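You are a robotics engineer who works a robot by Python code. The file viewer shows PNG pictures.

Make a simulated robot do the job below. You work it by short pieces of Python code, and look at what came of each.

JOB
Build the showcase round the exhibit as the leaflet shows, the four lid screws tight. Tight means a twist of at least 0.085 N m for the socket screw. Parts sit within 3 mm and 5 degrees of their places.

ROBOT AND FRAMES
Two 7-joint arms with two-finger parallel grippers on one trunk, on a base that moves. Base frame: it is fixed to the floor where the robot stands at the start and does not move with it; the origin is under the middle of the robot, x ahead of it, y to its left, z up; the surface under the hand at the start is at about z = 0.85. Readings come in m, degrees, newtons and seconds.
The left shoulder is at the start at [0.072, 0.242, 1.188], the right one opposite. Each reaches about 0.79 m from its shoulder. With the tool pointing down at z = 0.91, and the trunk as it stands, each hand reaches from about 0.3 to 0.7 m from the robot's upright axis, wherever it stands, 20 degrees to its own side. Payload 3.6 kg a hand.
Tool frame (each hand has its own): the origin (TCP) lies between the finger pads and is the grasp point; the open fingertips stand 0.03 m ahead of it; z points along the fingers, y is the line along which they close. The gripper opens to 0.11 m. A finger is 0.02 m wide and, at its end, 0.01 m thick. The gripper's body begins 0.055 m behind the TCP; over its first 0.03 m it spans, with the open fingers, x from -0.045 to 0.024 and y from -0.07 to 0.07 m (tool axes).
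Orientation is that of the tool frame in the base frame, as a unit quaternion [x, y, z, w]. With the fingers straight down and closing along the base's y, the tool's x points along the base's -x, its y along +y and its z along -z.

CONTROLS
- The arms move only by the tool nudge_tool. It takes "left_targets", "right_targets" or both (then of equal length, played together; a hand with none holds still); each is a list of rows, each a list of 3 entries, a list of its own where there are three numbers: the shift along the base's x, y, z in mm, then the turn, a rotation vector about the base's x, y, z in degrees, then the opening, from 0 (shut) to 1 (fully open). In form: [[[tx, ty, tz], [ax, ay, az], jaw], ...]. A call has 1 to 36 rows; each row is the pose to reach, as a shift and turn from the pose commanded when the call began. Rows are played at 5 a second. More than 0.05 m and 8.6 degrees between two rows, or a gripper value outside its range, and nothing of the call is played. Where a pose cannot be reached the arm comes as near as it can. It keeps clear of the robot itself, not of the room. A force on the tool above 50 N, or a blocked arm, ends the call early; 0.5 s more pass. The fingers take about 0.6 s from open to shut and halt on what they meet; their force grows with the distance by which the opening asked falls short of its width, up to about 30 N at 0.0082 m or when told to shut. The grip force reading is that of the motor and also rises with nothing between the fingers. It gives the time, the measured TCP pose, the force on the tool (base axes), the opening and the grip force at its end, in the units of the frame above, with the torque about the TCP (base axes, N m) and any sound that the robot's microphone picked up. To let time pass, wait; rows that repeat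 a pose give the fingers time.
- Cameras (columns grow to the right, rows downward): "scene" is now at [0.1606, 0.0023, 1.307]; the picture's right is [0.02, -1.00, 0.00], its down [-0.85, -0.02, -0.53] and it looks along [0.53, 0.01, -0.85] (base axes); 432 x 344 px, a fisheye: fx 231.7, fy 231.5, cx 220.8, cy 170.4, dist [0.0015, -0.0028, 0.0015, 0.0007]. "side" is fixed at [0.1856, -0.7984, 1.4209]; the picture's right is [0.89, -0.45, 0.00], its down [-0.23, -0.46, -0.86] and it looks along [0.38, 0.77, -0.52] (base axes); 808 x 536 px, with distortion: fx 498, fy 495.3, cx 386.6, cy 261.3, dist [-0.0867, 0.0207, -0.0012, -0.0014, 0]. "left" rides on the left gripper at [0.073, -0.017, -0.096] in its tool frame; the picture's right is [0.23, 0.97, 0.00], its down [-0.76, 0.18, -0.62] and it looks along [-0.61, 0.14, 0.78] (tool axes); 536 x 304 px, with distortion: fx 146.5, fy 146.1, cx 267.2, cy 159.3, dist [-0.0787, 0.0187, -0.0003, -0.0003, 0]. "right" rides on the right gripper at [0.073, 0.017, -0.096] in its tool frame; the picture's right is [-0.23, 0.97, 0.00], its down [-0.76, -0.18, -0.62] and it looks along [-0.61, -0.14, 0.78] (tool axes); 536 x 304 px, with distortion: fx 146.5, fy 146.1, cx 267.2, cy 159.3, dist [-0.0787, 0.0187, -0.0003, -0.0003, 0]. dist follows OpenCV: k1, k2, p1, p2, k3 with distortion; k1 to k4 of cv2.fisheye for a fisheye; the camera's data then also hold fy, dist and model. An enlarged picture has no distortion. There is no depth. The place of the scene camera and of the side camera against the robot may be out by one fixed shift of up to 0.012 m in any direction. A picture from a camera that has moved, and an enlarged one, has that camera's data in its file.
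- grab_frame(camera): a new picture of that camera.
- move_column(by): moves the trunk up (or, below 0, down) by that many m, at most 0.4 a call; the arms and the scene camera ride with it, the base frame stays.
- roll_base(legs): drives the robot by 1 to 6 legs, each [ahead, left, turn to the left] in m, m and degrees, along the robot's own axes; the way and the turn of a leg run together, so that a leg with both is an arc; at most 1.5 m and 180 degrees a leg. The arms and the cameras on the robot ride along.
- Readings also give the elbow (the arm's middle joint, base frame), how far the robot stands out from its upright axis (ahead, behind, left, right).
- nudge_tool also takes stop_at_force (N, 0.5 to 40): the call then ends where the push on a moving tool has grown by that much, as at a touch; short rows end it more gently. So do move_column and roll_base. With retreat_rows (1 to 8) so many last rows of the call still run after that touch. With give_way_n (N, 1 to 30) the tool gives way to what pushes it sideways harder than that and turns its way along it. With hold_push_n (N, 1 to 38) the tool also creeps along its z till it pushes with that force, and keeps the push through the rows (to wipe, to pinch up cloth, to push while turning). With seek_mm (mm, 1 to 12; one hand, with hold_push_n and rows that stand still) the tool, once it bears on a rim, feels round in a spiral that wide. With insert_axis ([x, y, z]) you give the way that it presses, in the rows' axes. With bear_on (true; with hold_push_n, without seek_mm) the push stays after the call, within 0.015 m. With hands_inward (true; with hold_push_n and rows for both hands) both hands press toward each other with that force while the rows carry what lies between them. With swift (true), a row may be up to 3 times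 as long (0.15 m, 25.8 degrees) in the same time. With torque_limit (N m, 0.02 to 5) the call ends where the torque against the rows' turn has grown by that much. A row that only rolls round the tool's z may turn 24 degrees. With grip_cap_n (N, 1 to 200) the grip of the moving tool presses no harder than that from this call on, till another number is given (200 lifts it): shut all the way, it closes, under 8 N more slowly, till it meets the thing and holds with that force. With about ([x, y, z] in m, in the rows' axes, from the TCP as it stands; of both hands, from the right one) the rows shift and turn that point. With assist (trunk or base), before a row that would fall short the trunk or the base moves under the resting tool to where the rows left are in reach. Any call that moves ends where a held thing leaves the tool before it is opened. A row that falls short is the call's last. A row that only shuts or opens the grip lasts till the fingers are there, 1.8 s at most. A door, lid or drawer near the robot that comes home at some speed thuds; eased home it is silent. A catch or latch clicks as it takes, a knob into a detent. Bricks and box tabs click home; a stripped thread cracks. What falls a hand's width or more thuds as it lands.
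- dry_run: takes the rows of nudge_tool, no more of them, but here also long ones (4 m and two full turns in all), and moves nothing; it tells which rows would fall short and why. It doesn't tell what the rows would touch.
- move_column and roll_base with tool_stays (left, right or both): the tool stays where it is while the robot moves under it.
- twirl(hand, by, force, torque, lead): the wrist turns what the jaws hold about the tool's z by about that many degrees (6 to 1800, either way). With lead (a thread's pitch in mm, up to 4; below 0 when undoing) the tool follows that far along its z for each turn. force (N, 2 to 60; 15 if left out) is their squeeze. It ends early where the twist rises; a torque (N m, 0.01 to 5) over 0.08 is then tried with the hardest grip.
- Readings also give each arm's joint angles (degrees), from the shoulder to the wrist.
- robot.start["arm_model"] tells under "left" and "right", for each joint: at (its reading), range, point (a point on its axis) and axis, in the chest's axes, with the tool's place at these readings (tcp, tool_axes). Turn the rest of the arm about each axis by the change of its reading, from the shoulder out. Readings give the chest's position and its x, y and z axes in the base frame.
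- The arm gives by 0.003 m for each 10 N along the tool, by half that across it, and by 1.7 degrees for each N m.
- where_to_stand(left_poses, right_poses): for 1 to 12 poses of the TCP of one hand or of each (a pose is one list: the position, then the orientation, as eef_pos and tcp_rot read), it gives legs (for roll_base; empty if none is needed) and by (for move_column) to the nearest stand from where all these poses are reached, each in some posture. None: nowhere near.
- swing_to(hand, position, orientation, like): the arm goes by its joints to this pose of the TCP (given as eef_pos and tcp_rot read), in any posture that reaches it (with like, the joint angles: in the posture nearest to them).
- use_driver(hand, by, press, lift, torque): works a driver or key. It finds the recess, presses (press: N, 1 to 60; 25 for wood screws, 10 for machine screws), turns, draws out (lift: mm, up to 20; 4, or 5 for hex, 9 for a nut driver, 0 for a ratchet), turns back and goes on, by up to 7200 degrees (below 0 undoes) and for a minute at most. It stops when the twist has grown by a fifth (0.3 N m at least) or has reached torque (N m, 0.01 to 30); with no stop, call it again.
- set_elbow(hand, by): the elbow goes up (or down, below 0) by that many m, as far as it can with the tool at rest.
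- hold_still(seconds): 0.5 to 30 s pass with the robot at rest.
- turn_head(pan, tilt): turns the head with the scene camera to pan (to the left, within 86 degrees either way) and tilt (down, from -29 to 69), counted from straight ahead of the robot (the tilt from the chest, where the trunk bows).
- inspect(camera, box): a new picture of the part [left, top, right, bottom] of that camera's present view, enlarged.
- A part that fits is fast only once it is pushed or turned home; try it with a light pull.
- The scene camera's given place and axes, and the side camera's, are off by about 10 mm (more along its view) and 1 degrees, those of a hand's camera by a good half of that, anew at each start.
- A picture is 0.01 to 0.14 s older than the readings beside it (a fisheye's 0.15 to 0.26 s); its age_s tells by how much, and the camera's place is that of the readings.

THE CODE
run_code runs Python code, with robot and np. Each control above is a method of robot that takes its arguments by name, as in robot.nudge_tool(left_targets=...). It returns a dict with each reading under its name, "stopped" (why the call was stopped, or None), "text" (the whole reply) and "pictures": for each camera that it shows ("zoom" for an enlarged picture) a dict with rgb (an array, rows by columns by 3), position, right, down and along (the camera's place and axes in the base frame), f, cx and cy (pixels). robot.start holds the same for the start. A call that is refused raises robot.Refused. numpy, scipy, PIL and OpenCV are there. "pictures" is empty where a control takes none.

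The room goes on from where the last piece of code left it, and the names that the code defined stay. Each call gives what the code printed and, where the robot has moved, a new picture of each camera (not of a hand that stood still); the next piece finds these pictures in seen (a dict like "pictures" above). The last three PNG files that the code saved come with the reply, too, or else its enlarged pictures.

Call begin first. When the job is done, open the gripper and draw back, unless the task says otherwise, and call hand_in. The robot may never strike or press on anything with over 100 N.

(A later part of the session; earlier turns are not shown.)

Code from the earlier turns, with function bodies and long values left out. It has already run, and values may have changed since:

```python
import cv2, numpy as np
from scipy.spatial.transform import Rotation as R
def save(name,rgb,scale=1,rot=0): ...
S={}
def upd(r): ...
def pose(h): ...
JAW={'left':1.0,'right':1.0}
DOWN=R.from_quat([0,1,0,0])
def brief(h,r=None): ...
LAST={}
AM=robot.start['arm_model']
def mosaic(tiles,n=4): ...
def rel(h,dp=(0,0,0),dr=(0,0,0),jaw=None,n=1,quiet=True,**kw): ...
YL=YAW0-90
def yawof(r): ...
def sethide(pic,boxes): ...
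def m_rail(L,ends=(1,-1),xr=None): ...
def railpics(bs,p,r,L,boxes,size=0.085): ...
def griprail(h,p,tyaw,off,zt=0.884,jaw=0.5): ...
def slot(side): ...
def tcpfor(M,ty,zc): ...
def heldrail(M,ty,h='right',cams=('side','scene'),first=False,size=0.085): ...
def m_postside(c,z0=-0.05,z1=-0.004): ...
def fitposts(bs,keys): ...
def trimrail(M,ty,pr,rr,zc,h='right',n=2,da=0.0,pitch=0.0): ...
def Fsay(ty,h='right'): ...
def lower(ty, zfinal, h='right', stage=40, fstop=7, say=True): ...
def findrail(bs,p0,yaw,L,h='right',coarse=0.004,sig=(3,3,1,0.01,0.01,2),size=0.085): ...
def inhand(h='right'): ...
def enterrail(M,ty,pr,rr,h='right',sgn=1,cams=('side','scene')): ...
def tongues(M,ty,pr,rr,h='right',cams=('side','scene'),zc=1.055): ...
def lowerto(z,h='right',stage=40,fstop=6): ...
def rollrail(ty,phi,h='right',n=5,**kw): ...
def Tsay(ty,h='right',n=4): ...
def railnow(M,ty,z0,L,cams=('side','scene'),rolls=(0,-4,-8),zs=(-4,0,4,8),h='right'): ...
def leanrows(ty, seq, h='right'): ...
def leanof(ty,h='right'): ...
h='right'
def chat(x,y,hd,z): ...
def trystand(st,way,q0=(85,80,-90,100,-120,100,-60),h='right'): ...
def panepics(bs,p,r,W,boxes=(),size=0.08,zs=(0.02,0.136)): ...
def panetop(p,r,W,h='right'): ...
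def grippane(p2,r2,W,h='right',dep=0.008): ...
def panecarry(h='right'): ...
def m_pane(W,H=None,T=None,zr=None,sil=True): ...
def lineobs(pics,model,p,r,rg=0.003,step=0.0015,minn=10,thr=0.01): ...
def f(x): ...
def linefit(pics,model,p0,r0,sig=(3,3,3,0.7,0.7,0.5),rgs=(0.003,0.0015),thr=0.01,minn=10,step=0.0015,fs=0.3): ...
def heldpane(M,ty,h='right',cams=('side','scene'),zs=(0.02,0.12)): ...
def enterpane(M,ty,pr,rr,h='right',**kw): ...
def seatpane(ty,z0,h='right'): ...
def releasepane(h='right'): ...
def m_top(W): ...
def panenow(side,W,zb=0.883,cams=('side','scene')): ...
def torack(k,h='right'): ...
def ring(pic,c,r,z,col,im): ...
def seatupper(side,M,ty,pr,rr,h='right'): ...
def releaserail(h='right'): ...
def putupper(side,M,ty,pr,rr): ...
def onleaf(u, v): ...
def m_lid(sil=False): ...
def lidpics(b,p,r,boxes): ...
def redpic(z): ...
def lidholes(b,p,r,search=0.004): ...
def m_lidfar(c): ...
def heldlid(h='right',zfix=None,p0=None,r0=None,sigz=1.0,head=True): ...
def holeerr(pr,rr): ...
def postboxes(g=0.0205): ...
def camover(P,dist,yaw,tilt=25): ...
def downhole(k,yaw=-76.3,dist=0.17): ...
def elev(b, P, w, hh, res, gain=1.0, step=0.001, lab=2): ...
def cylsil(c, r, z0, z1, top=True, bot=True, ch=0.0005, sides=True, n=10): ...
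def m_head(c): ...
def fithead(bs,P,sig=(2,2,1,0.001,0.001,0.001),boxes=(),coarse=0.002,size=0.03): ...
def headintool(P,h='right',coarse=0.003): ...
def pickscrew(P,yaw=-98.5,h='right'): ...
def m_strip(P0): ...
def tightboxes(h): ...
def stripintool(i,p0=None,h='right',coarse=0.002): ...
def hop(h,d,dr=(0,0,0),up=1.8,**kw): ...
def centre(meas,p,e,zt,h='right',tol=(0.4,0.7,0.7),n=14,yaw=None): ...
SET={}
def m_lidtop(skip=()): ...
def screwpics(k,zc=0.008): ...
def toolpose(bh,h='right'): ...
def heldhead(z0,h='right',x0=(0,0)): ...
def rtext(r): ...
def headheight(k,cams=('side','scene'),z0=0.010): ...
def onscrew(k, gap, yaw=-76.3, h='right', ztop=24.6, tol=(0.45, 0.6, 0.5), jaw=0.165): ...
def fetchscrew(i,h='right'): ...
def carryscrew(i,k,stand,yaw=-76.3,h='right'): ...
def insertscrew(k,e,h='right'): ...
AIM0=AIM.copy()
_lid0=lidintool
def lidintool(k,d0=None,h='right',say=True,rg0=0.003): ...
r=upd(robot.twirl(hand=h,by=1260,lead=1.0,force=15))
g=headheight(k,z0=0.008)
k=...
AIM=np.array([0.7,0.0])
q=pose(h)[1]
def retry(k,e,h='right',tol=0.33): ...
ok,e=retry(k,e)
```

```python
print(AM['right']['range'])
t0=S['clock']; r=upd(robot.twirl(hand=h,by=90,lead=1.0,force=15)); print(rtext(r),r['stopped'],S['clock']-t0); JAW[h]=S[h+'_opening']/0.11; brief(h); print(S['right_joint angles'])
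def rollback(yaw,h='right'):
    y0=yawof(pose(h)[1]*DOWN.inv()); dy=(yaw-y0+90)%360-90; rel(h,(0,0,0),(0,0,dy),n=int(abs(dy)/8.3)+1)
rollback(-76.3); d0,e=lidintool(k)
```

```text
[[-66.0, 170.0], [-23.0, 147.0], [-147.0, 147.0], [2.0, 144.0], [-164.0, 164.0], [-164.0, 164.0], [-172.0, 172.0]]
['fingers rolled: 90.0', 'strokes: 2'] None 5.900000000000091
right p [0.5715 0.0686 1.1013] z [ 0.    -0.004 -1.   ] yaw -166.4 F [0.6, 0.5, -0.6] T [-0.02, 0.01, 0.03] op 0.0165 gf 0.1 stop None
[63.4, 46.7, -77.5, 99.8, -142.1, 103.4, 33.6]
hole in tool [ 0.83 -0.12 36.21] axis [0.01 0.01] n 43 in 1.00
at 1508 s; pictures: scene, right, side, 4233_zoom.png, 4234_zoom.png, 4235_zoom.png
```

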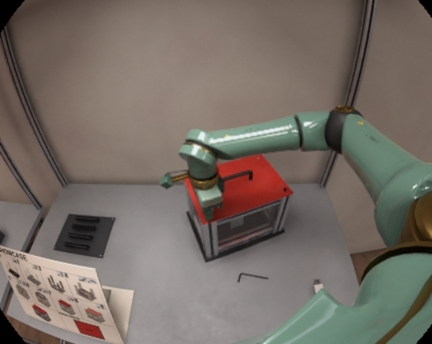

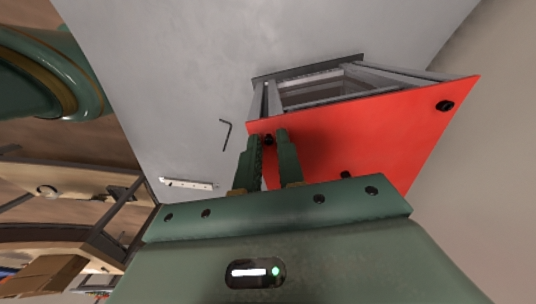

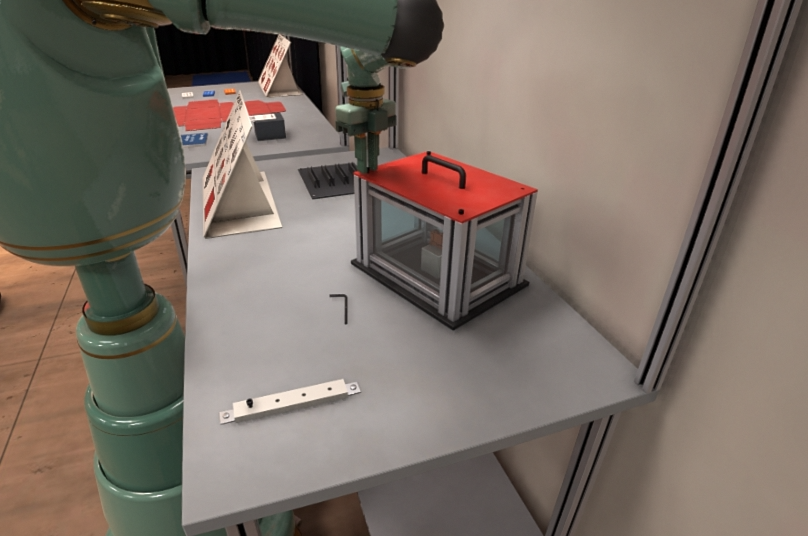

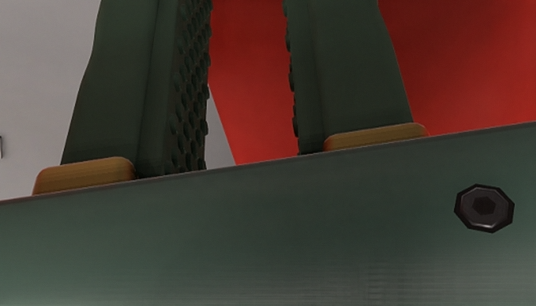

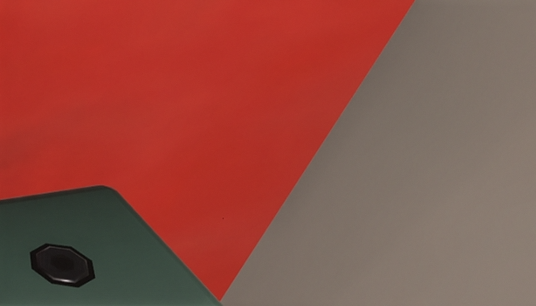

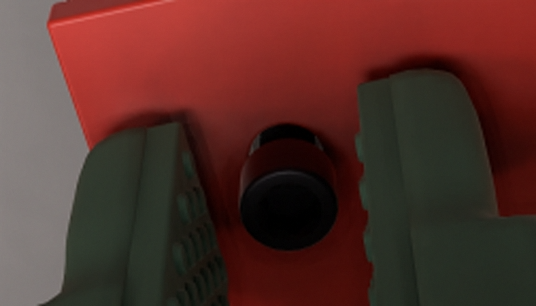

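```python
import inspect as _ins
h='right'
d0,e=lidintool('NL',np.zeros(3))
r=upd(robot.twirl(hand='right',by=1260,lead=1.0,force=15)); print(rtext(r)); brief(h)
JAW[h]=S[h+'_opening']/0.11; rel(h,(0,0,25),n=3); g=headheight('NL',z0=0.008); SET_=SET
save('z',mosaic(LAST['hp'],2))
print(type(SET),SET)
```

```text
hole in tool [ 1.24 -1.45 34.87] axis [ 0.03 -0.05] n 45 in 1.00
['fingers rolled: 1260.0', 'strokes: 8']
right p [0.5705 0.0685 1.0978] z [ 0.001  0.004 -1.   ] yaw 103.1 F [-0.1, 0.4, -0.7] T [-0.03, 0.0, -0.01] op 0.0157 gf 0.2 stop None
scene no landmarks
NL head top 7.39 above the lid, gap 1.39 [ 0.05 -0.01] [0.94]
<class 'dict'> {'NR': np.float64(1.0532104806824094), 'FL': np.float64(1.6891139142665157)}
at 1573 s; pictures: scene, right, side, z.png
```

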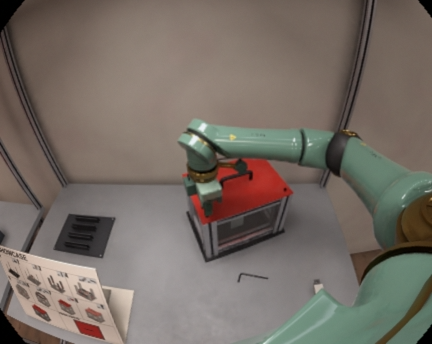

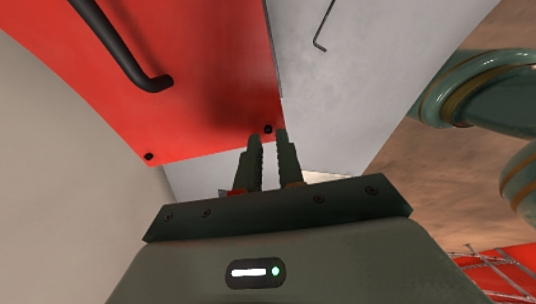

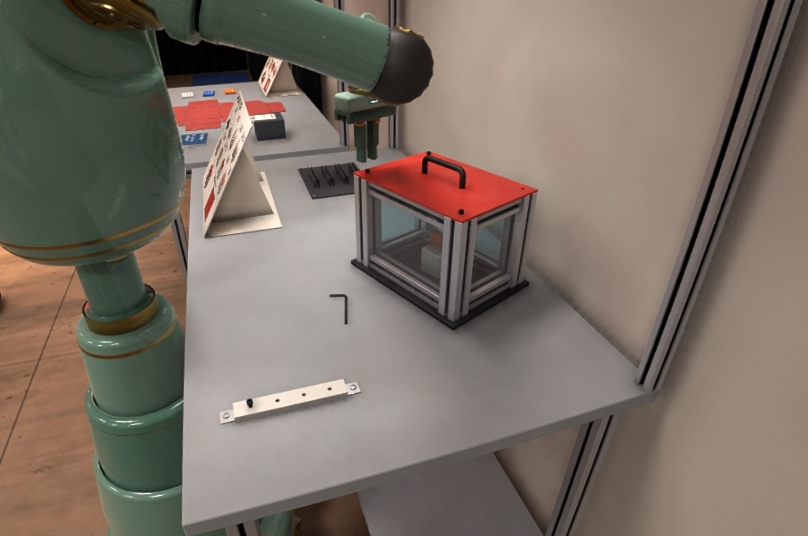

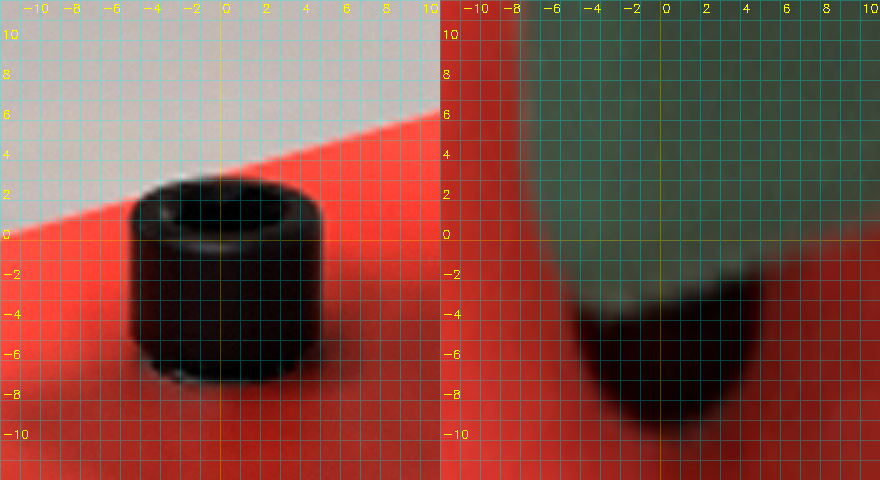

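```python
SET['NL']=g; AIM=AIM0.copy(); print(AIM)
e=fetchscrew(3); print(e); brief(h)
```

```text
[ 0.75 -0.3 ]
base [-0.1567, -0.002, 10.3] None
[34.2, 55.6, -67.9, 103.3, -151.0, 84.4, -48.3]
head in tool [ 2.9   0.52 35.74] [1.0, 1.0, 1.0, 0.78] read vs world [ 0.2  1.5 -0.6] [0.07 0.03 0.06]
head in tool [ 0.01  0.28 24.36] [1.0, 1.0, 1.0, 0.89] read vs world [-0.2  0.3  0.3] [ 0.05 -0.01 -0.11]
head in tool [-0.03 -1.12 24.47] [1.0, 1.0, 1.0, 0.71] read vs world [ 0.   1.4 -0.4] [ 0.05  0.05 -0.09]
head in tool [ 1.23 -0.33 24.48] [1.0, 1.0, 1.0, 0.77] read vs world [-0.8  1.5  0.4] [ 0.05 -0.   -0.19]
head in tool [ 0.39 -0.23 24.6 ] [1.0, 1.0, 1.0, 0.86] read vs world [-0.3  0.5  0.5] [ 0.05  0.   -0.09]
head in tool [ 0.14 -0.76 23.79] [1.0, 1.0, 1.0, 0.78] read vs world [-1.1 -0.3  0.5] [ 0.05  0.05 -0.09]
head in tool [ 1.28  0.04 24.76] [1.0, 1.0, 1.0, 0.82] read vs world [-1.  -0.3  0.7] [ 0.07  0.11 -0.09]
head in tool [ 0.76  0.51 23.93] [1.0, 1.0, 1.0, 0.87] read vs world [-0.   0.8 -0.8] [ 0.05  0.02 -0.05]
head in tool [ 0.61 -0.47 24.4 ] [1.0, 1.0, 1.0, 0.97] read vs world [ 1.2 -0.3  0. ] [ 0.06 -0.   -0.02]
[ 0.61184132 -0.46772966 24.40117126]
right p [ 0.2352 -0.2363  0.8972] z [ 0.005 -0.003 -1.   ] yaw -98.8 F [0.2, -0.5, -0.7] T [0.02, 0.02, -0.01] op 0.0186 gf 0.1 stop None
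at 1597 s; pictures: scene, right, left, side, m.png
```

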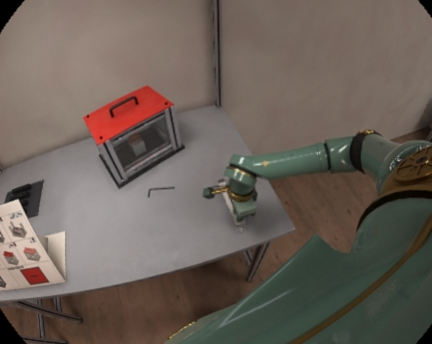

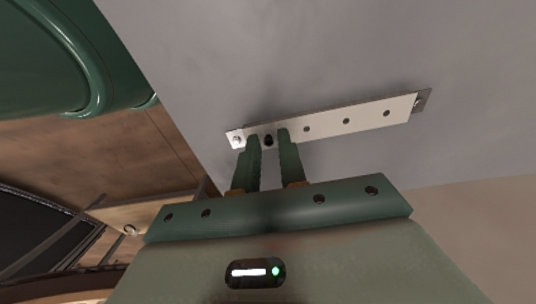

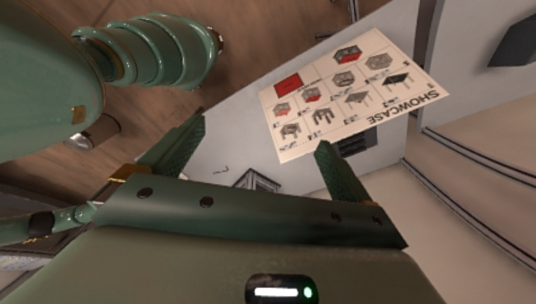

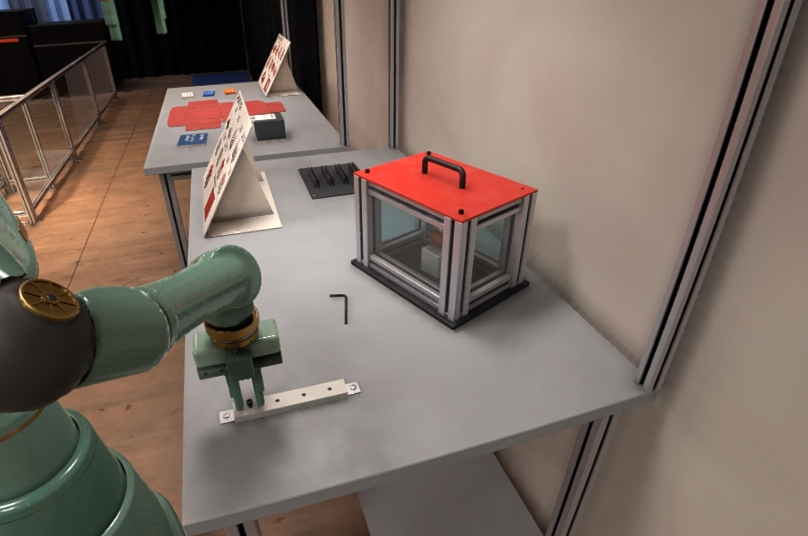

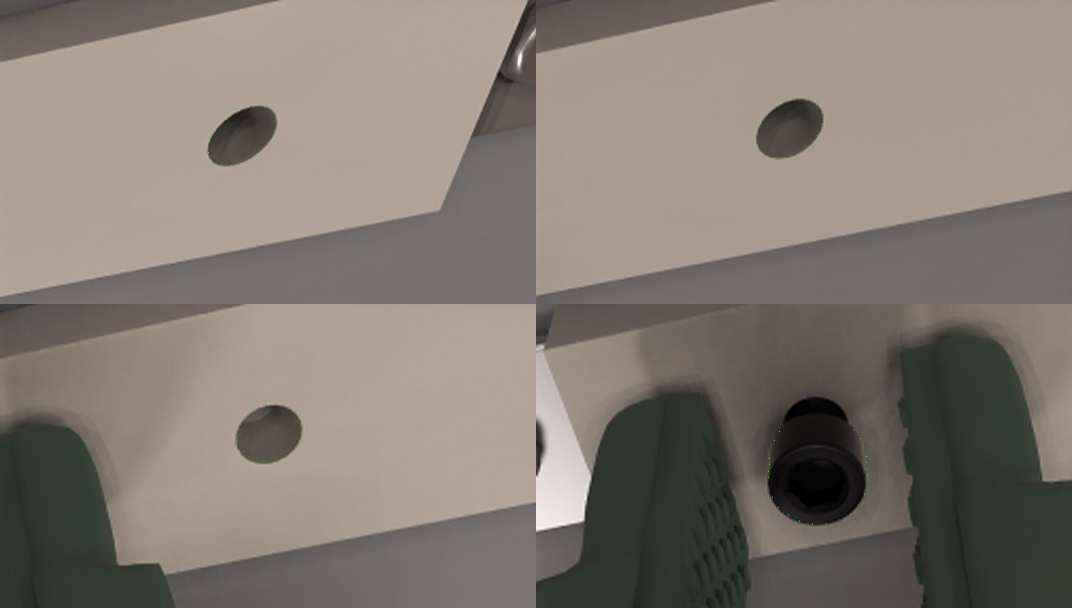

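```python
e=carryscrew(3,'FR',(0.066,0.04,32)); brief(h); print(S['right_elbow'] if 'right_elbow' in S else '')
```

```text
right p [ 0.2357 -0.2376  0.8976] z [ 0.005 -0.003 -1.   ] yaw -98.8 F [0.5, -0.7, 0.1] T [0.01, 0.02, -0.01] op 0.0089 gf 30.0 stop None
None
right p [ 0.2985 -0.2498  1.1307] z [-0.006  0.    -1.   ] yaw -94.9 F [-0.6, 0.0, 0.2] T [0.02, 0.01, -0.02] op 0.0089 gf 29.9 stop None
base [0.0632, 0.0375, 31.9] None
right p [ 0.5816 -0.0193  1.1884] z [-0.004  0.001 -1.   ] yaw -73.2 F [0.2, -0.1, -0.7] T [0.02, 0.01, 0.04] op 0.0089 gf 30.4 stop None
right p [ 0.7983 -0.1367  1.1202] z [ 0.004 -0.001 -1.   ] yaw -76.4 F [0.4, 0.3, -0.4] T [0.01, 0.03, -0.01] op 0.0089 gf 30.4 stop None
[73.6, 45.7, -77.2, 33.8, -126.0, 95.9, -113.1]
hole in tool [ 2.15 -1.66 54.96] axis [ 0.15 -0.13] n 44 in 1.00
hole in tool [ 0.39 -0.35 50.42] axis [ 0.17 -0.04] n 43 in 1.00
scene no landmarks
right p [ 0.7955 -0.1348  1.1161] z [ 0.003 -0.002 -1.   ] yaw -76.4 F [-0.6, 0.4, -0.2] T [0.0, -0.01, 0.01] op 0.0089 gf 30.0 stop None
[0.5182, -0.2019, 1.3635]
at 1614 s; pictures: scene, right, left, side, z.png
```

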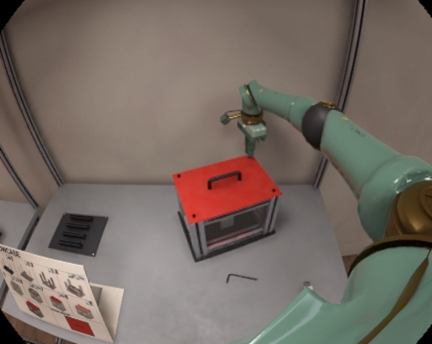

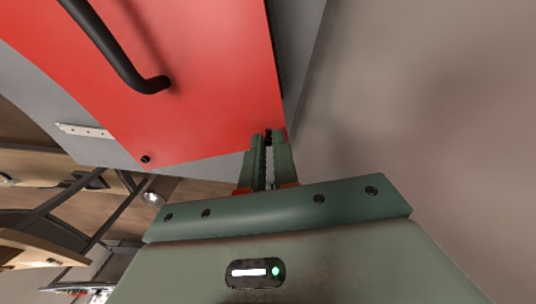

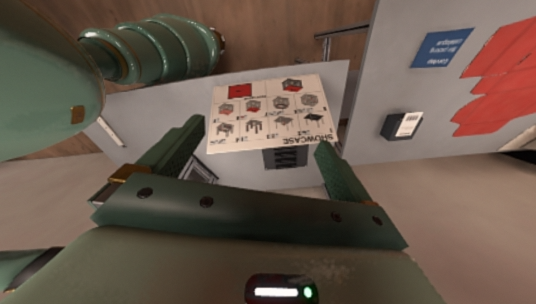

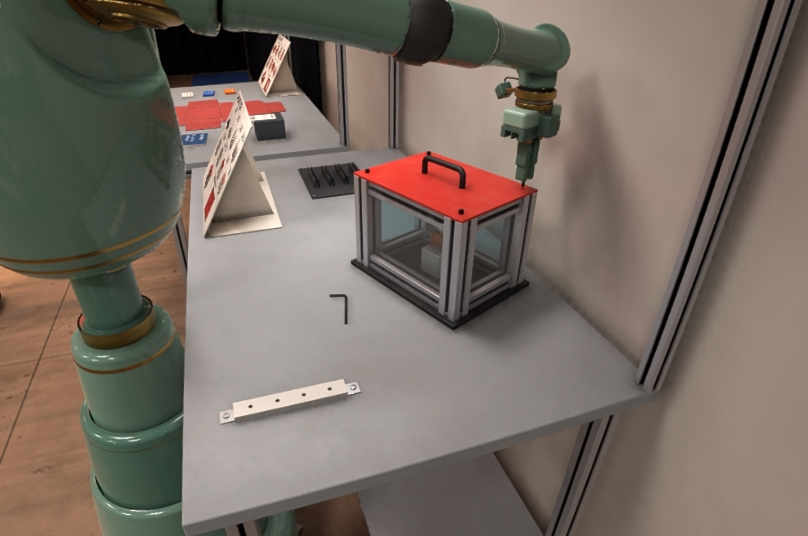

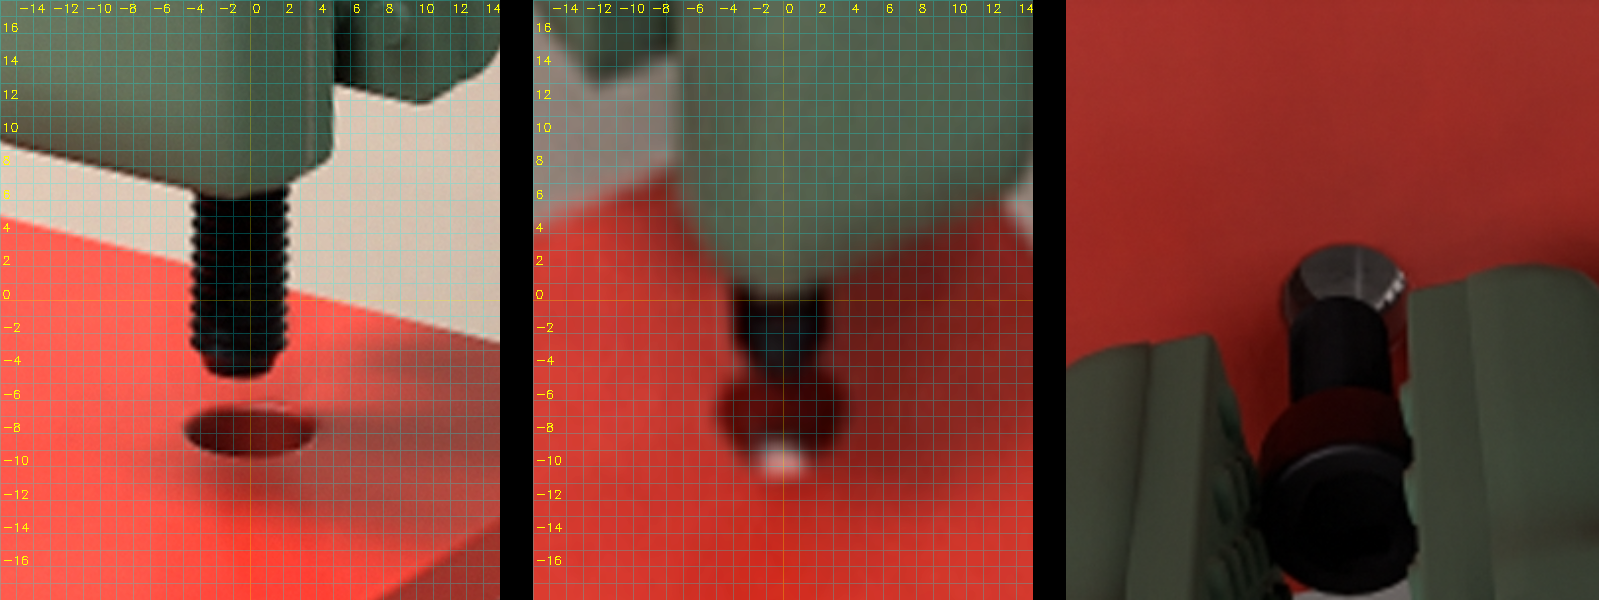

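```python
AIM=np.array([0.85,-0.45]); k='FR'
q=pose(h)[1]; rel(h,q.apply([(e[0]-AIM[0])*0.8,(e[1]-AIM[1])*0.8,e[2]-42.5]),n=10,stop_at_force=3); print(S['stopped']); Fsay(YL)
d0,e=lidintool(k)
ok,e=retry(k,e); print(ok); screwpics(k)
```

```text
None
F along/across/up [-0.4   0.02 -0.05] T [0.   0.   0.03]
hole in tool [ 0.47 -0.77 42.99] axis [ 0.14 -0.11] n 44 in 1.00
hole in tool [ 0.72 -0.36 42.08] axis [ 0.18 -0.12] n 43 in 0.98
F along/across/up [ 0.79 -1.89  0.97] T [-0.06 -0.02  0.  ]
hole in tool [ 0.91 -0.5  35.82] axis [ 0.17 -0.03] n 45 in 0.98
True
True
at 1624 s; pictures: scene, right, side, z.png
```

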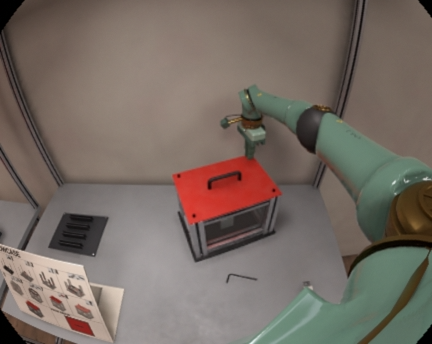

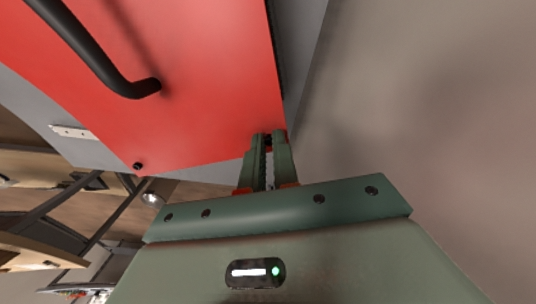

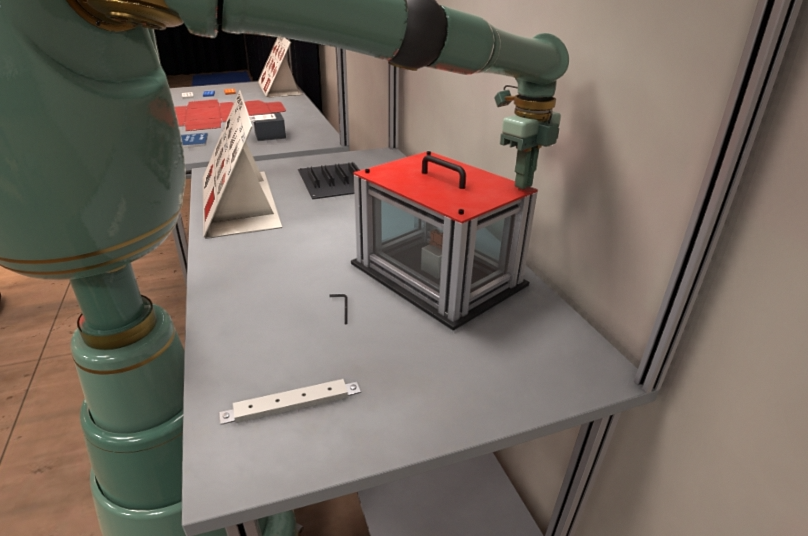

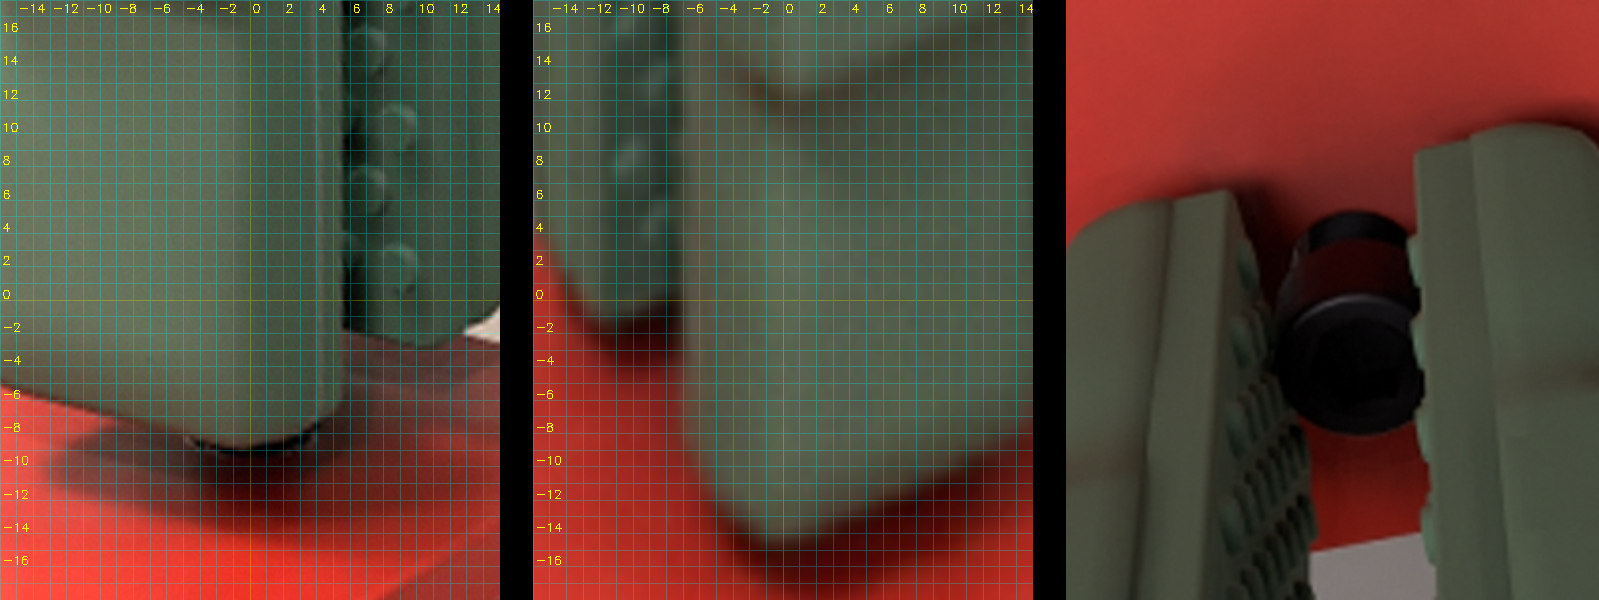

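```python
r=upd(robot.twirl(hand='right',by=25,lead=1.0,force=15)); print(rtext(r)); brief(h)
JAW[h]=S[h+'_opening']/0.11
y0=yawof(pose(h)[1]*DOWN.inv()); rel(h,(0,0,0),(0,0,-76.3-y0),n=5,stop_at_force=4); brief(h); d0,e=lidintool(k,np.zeros(3))
rel(h,(0,0,0),(0,0,52),n=10,stop_at_force=4); brief(h); print(S['right_joint angles'])
```

```text
['fingers rolled: 25.0', 'strokes: 1']
right p [ 0.7958 -0.1346  1.1012] z [-0.004 -0.001 -1.   ] yaw -101.0 F [0.0, -0.6, 0.1] T [0.02, 0.04, -0.03] op 0.0164 gf 0.0 stop None
right p [ 0.7958 -0.1355  1.102 ] z [-0.003 -0.    -1.   ] yaw -76.6 F [-0.3, -0.1, -0.2] T [-0.01, -0.01, 0.04] op 0.0164 gf 0.1 stop None
hole in tool [ 0.28 -0.02 35.18] axis [0.12 0.18] n 46 in 0.98
right p [ 0.7961 -0.1358  1.1019] z [-0.004  0.001 -1.   ] yaw -24.6 F [-0.3, 0.5, 0.0] T [0.0, -0.02, 0.02] op 0.0164 gf 0.1 stop None
[73.3, 43.7, -82.2, 29.7, -119.6, 91.9, -165.3]
at 1633 s; pictures: scene, right, side, 4395_zoom.png, 4396_zoom.png, 4397_zoom.png
```

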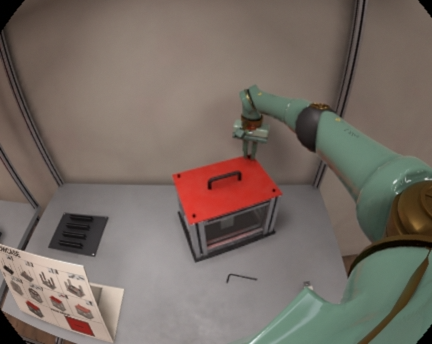

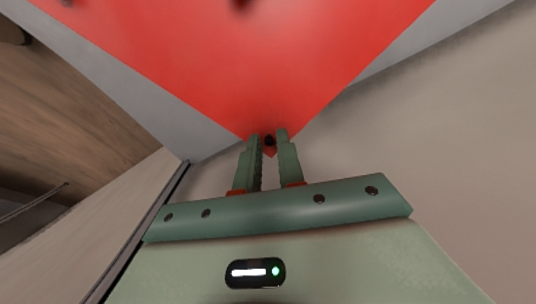

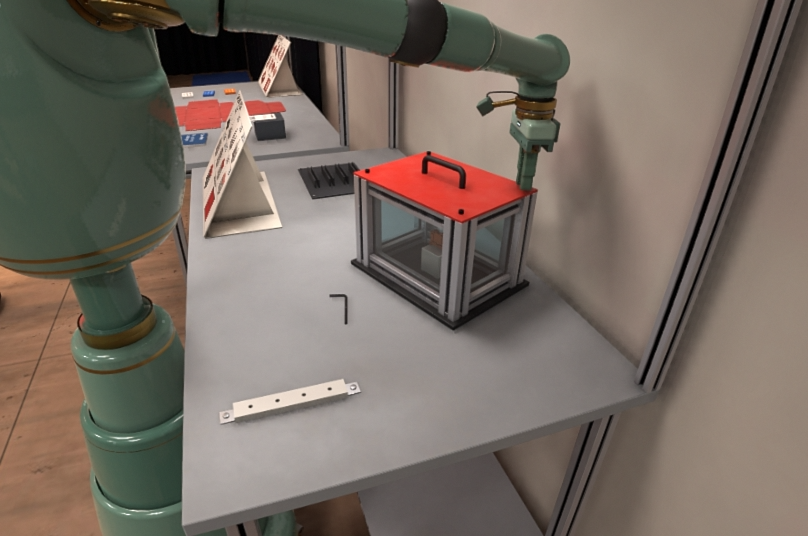

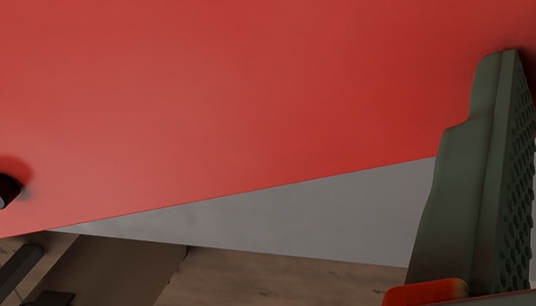

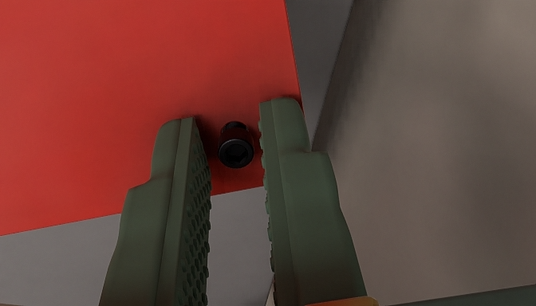

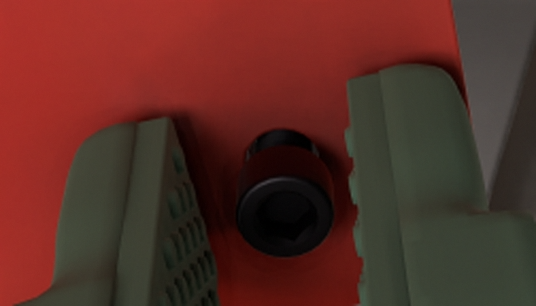

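```python
AIM=AIM0.copy()
def toyaw(y,h='right',dp=(0,0,0),dr=None):
    q=pose(h)[1]; y0=yawof(q*DOWN.inv()); dy=(y-y0+90)%360-90
    rv=R.from_rotvec([0,0,dy],degrees=True)
    if dr is not None: rv=rv*R.from_rotvec(dr,degrees=True)
    rel(h,dp,rv.as_rotvec(degrees=True),n=int(abs(dy)/8.2)+1)
def wallstrokes(k,gap,n,every=3,h='right',force=15,torque=None):
    for i in range(n):
        kw={} if torque is None else dict(torque=torque)
        r=upd(robot.twirl(hand=h,by=80,lead=1.0,force=force,**kw)); JAW[h]=S[h+'_opening']/0.11
        t=rtext(r); rolled=r.get('fingers rolled',0); gap-=rolled/360
        if r['stopped'] or abs(rolled-80)>3 or len(t)>2: print(t,r['stopped']); brief(h); return gap
        if i%every==every-1:
            toyaw(-76.3); d0,e=lidintool(k,np.zeros(3)); er=e-np.r_[AIM,30.6+max(gap,0)]; q=pose(h)[1]
            dr=q.apply([-LAST['tilt'][1],LAST['tilt'][0],0])*(np.linalg.norm(LAST['tilt'])>0.4); ab=q.apply([0,0,28])
            toyaw(-24.5,dp=q.apply(er)*0.7-(R.from_rotvec(dr,degrees=True).apply(ab)-ab),dr=dr)
        else: toyaw(-24.5)
    return gap
gap=wallstrokes('FR',5.1,9); print(gap); brief(h)
```

```text
hole in tool [ 0.96 -0.38 34.35] axis [ 0.   -0.05] n 42 in 0.98
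hole in tool [ 0.43 -0.08 34.75] axis [0.07 0.09] n 43 in 0.98
hole in tool [ 1.25 -0.3  34.48] axis [0.1  0.19] n 42 in 0.98
3.0999999999999988
right p [ 0.7953 -0.1351  1.0991] z [-0.005 -0.005 -1.   ] yaw -24.2 F [-0.1, 0.3, 0.0] T [0.06, -0.01, 0.05] op 0.0168 gf 0.0 stop None
at 1714 s; pictures: scene, side, 4449_zoom.png, 4450_zoom.png, 4451_zoom.png
```

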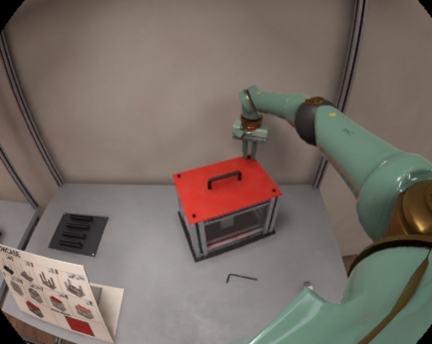

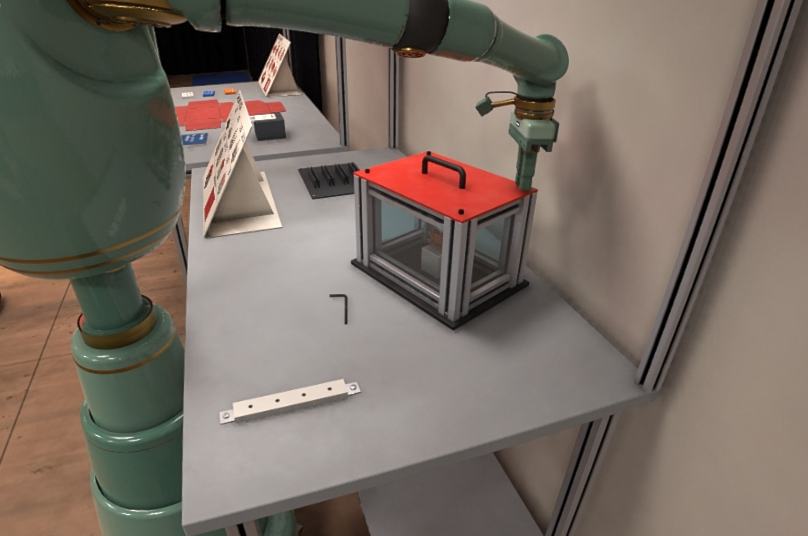

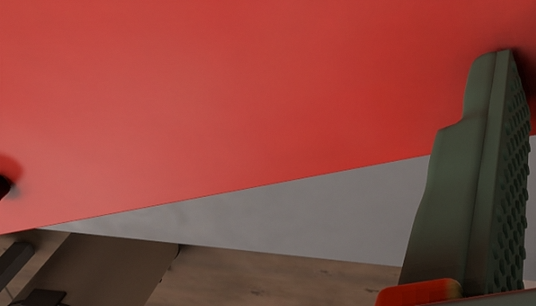

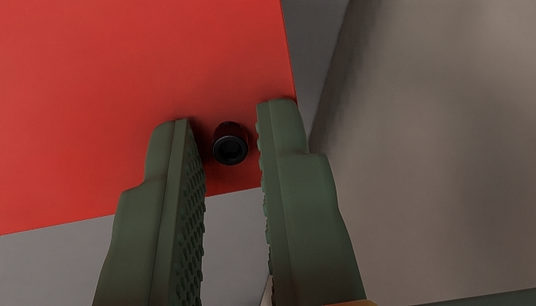

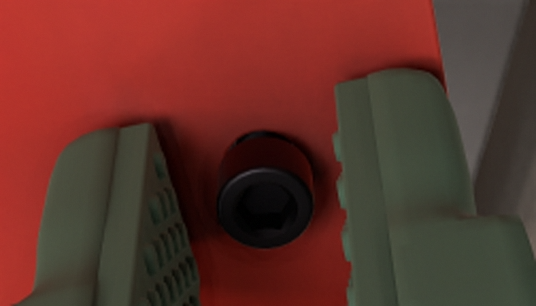

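```python
print(S['right_joint angles'],S['right_elbow'])
gap=wallstrokes('FR',gap,9); print(gap); brief(h); print(S['right_joint angles'],S['right_elbow'])
toyaw(-76.3,dp=(0,0,24)); g=headheight('FR',z0=0.008); SET['FR']=g; save('z',mosaic(LAST['hp'],2))
```

```text
[78.1, 43.2, -99.8, 29.0, -103.6, 87.0, -164.3] [0.5244, -0.1826, 1.3681]
hole in tool [ 1.18 -0.65 33.6 ] axis [ 0.01 -0.18] n 42 in 0.98
hole in tool [ 1.22 -0.41 33.42] axis [ 0.27 -0.1 ] n 42 in 0.98
hole in tool [ 0.85  0.22 32.3 ] axis [-0.02 -0.07] n 42 in 0.95
1.0999999999999979
right p [ 0.7968 -0.1341  1.0983] z [ 0.002  0.002 -1.   ] yaw -24.2 F [0.5, 0.0, -0.5] T [0.03, 0.0, 0.03] op 0.0155 gf 0.0 stop None
[78.4, 43.6, -101.1, 29.8, -102.0, 85.8, -163.5] [0.5211, -0.1871, 1.3686]
FR head top 7.11 above the lid, gap 1.11 [ 0.2  -0.15] [1.0]
at 1796 s; pictures: scene, right, side, z.png
```

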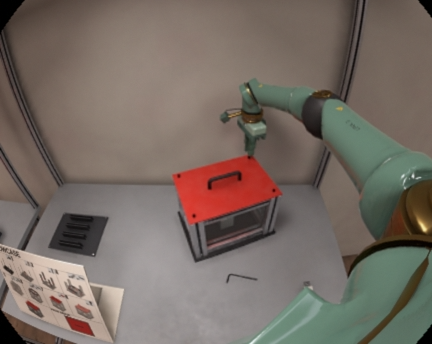

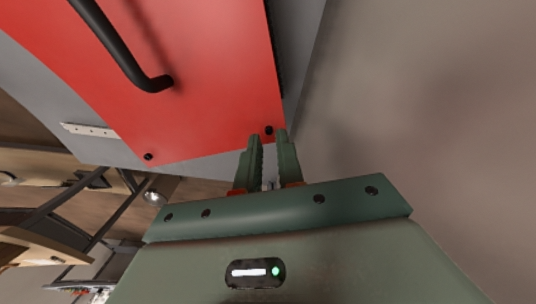

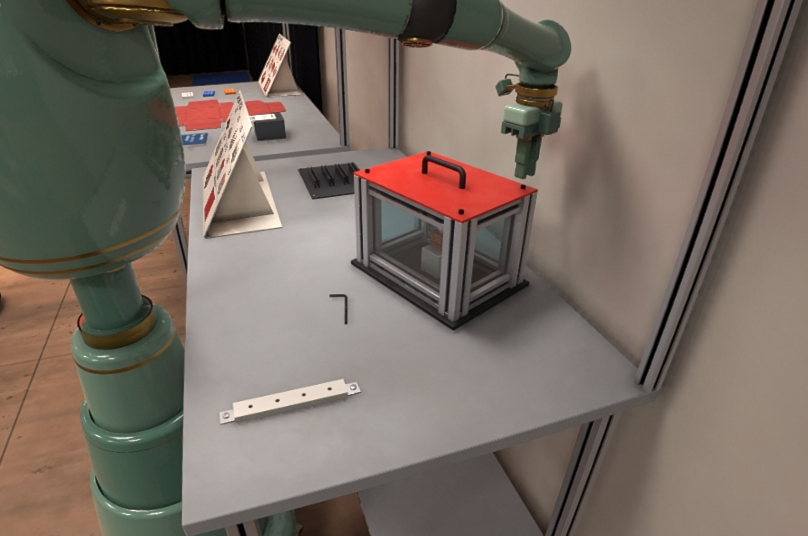

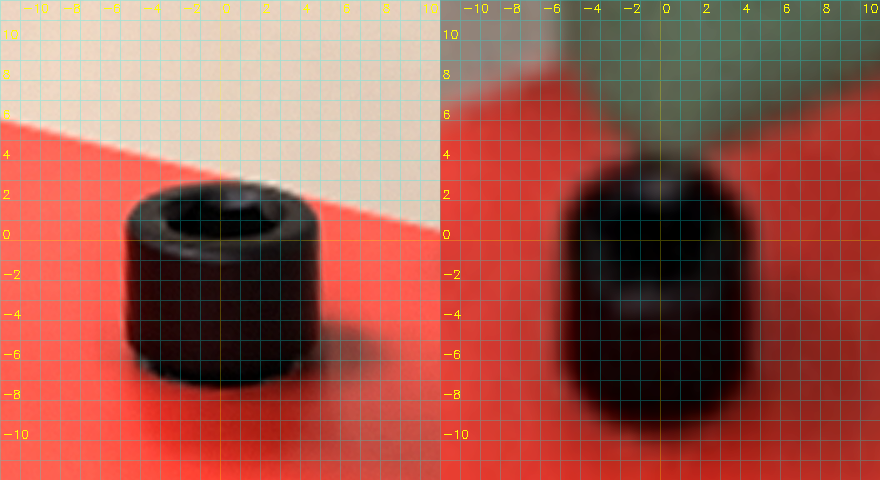

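```python
r=robot.inspect(camera='left',box=[200,60,350,160]); a=r['pictures']['zoom']['rgb'][::-1,::-1]
r=robot.inspect(camera='left',box=[208,72,298,123]); b=r['pictures']['zoom']['rgb'][::-1,::-1]
r=robot.inspect(camera='scene',box=[30,270,122,343]); c=r['pictures']['zoom']['rgb']
save('z',mosaic([cv2.resize(np.ascontiguousarray(x),(1000,600),interpolation=cv2.INTER_CUBIC) for x in (a,b,c)],2))
```

```text
at 1796 s; pictures: z.png
```

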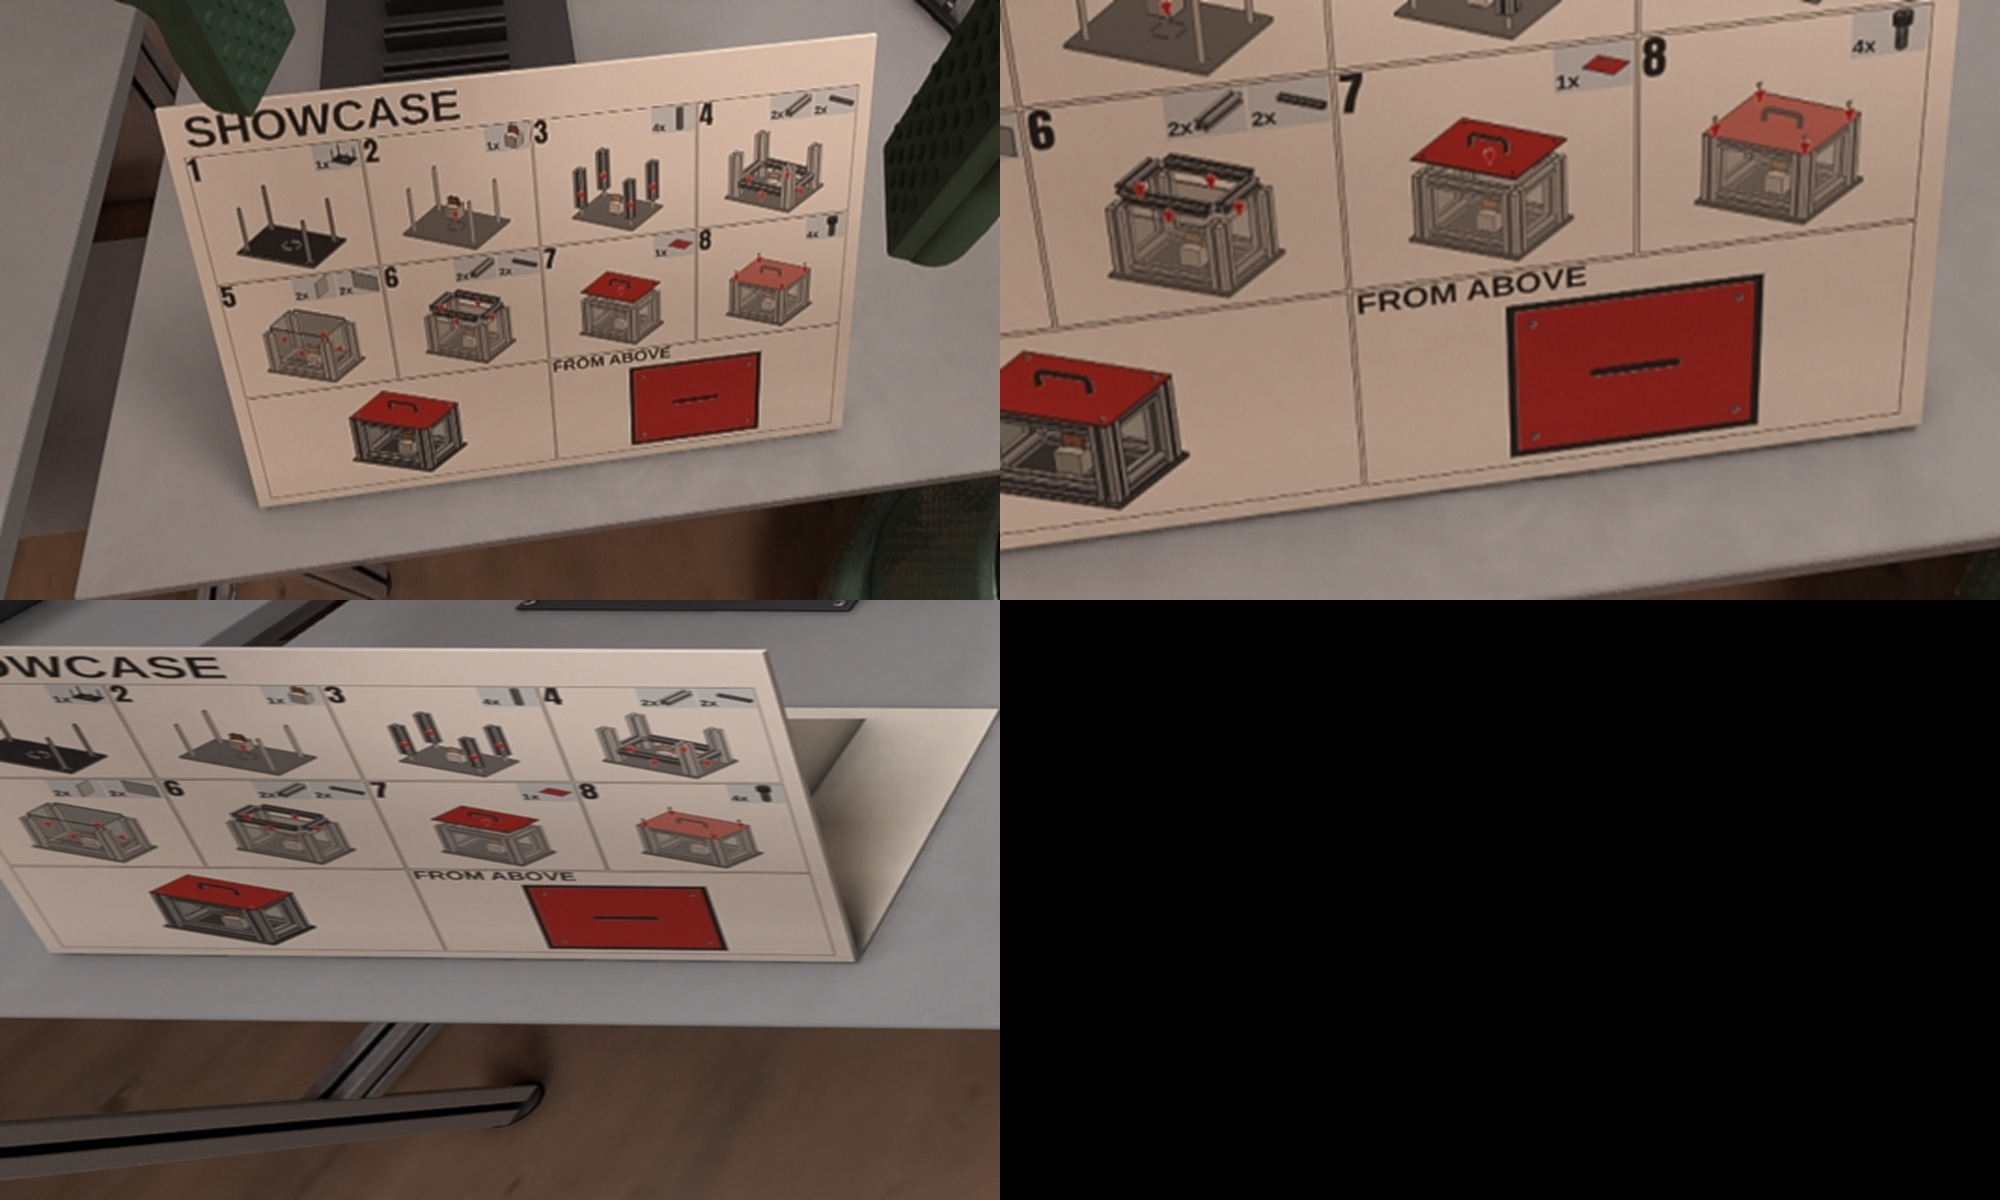

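```python
e=onscrew('FR',1.11,tol=(0.4,0.45,0.4)); toyaw(-24.5); brief(h)
gap=wallstrokes('FR',1.11,6,every=2); print(gap); brief(h)
```

```text
hole in tool [ 1.09 -0.57 43.79] axis [ 0.01 -0.22] n 41 in 1.00
hole in tool [ 0.23 -0.27 32.01] axis [-0.02 -0.16] n 42 in 1.00
hole in tool [ 0.73 -0.84 31.52] axis [-0.05 -0.14] n 42 in 1.00
hole in tool [ 0.55 -0.04 31.67] axis [-0.09 -0.05] n 42 in 0.98
right p [ 0.7955 -0.1346  1.096 ] z [-0.002  0.    -1.   ] yaw -24.2 F [-0.7, 0.0, 0.4] T [-0.01, -0.03, 0.01] op 0.0184 gf 0.1 stop None
hole in tool [-0.06 -0.31 31.97] axis [-0.19  0.  ] n 43 in 0.98
hole in tool [-0.71 -0.94 31.26] axis [ 0.05 -0.  ] n 41 in 1.00
hole in tool [ 0.57  0.09 31.98] axis [-0.09  0.21] n 42 in 0.98
-0.22333333333333316
right p [ 0.7959 -0.1341  1.0966] z [ 0.  0. -1.] yaw -24.6 F [-0.2, -0.9, 1.4] T [0.02, 0.02, 0.02] op 0.0168 gf 0.2 stop None
at 1858 s; pictures: scene, right, side, 4581_zoom.png, 4582_zoom.png, 4583_zoom.png
```

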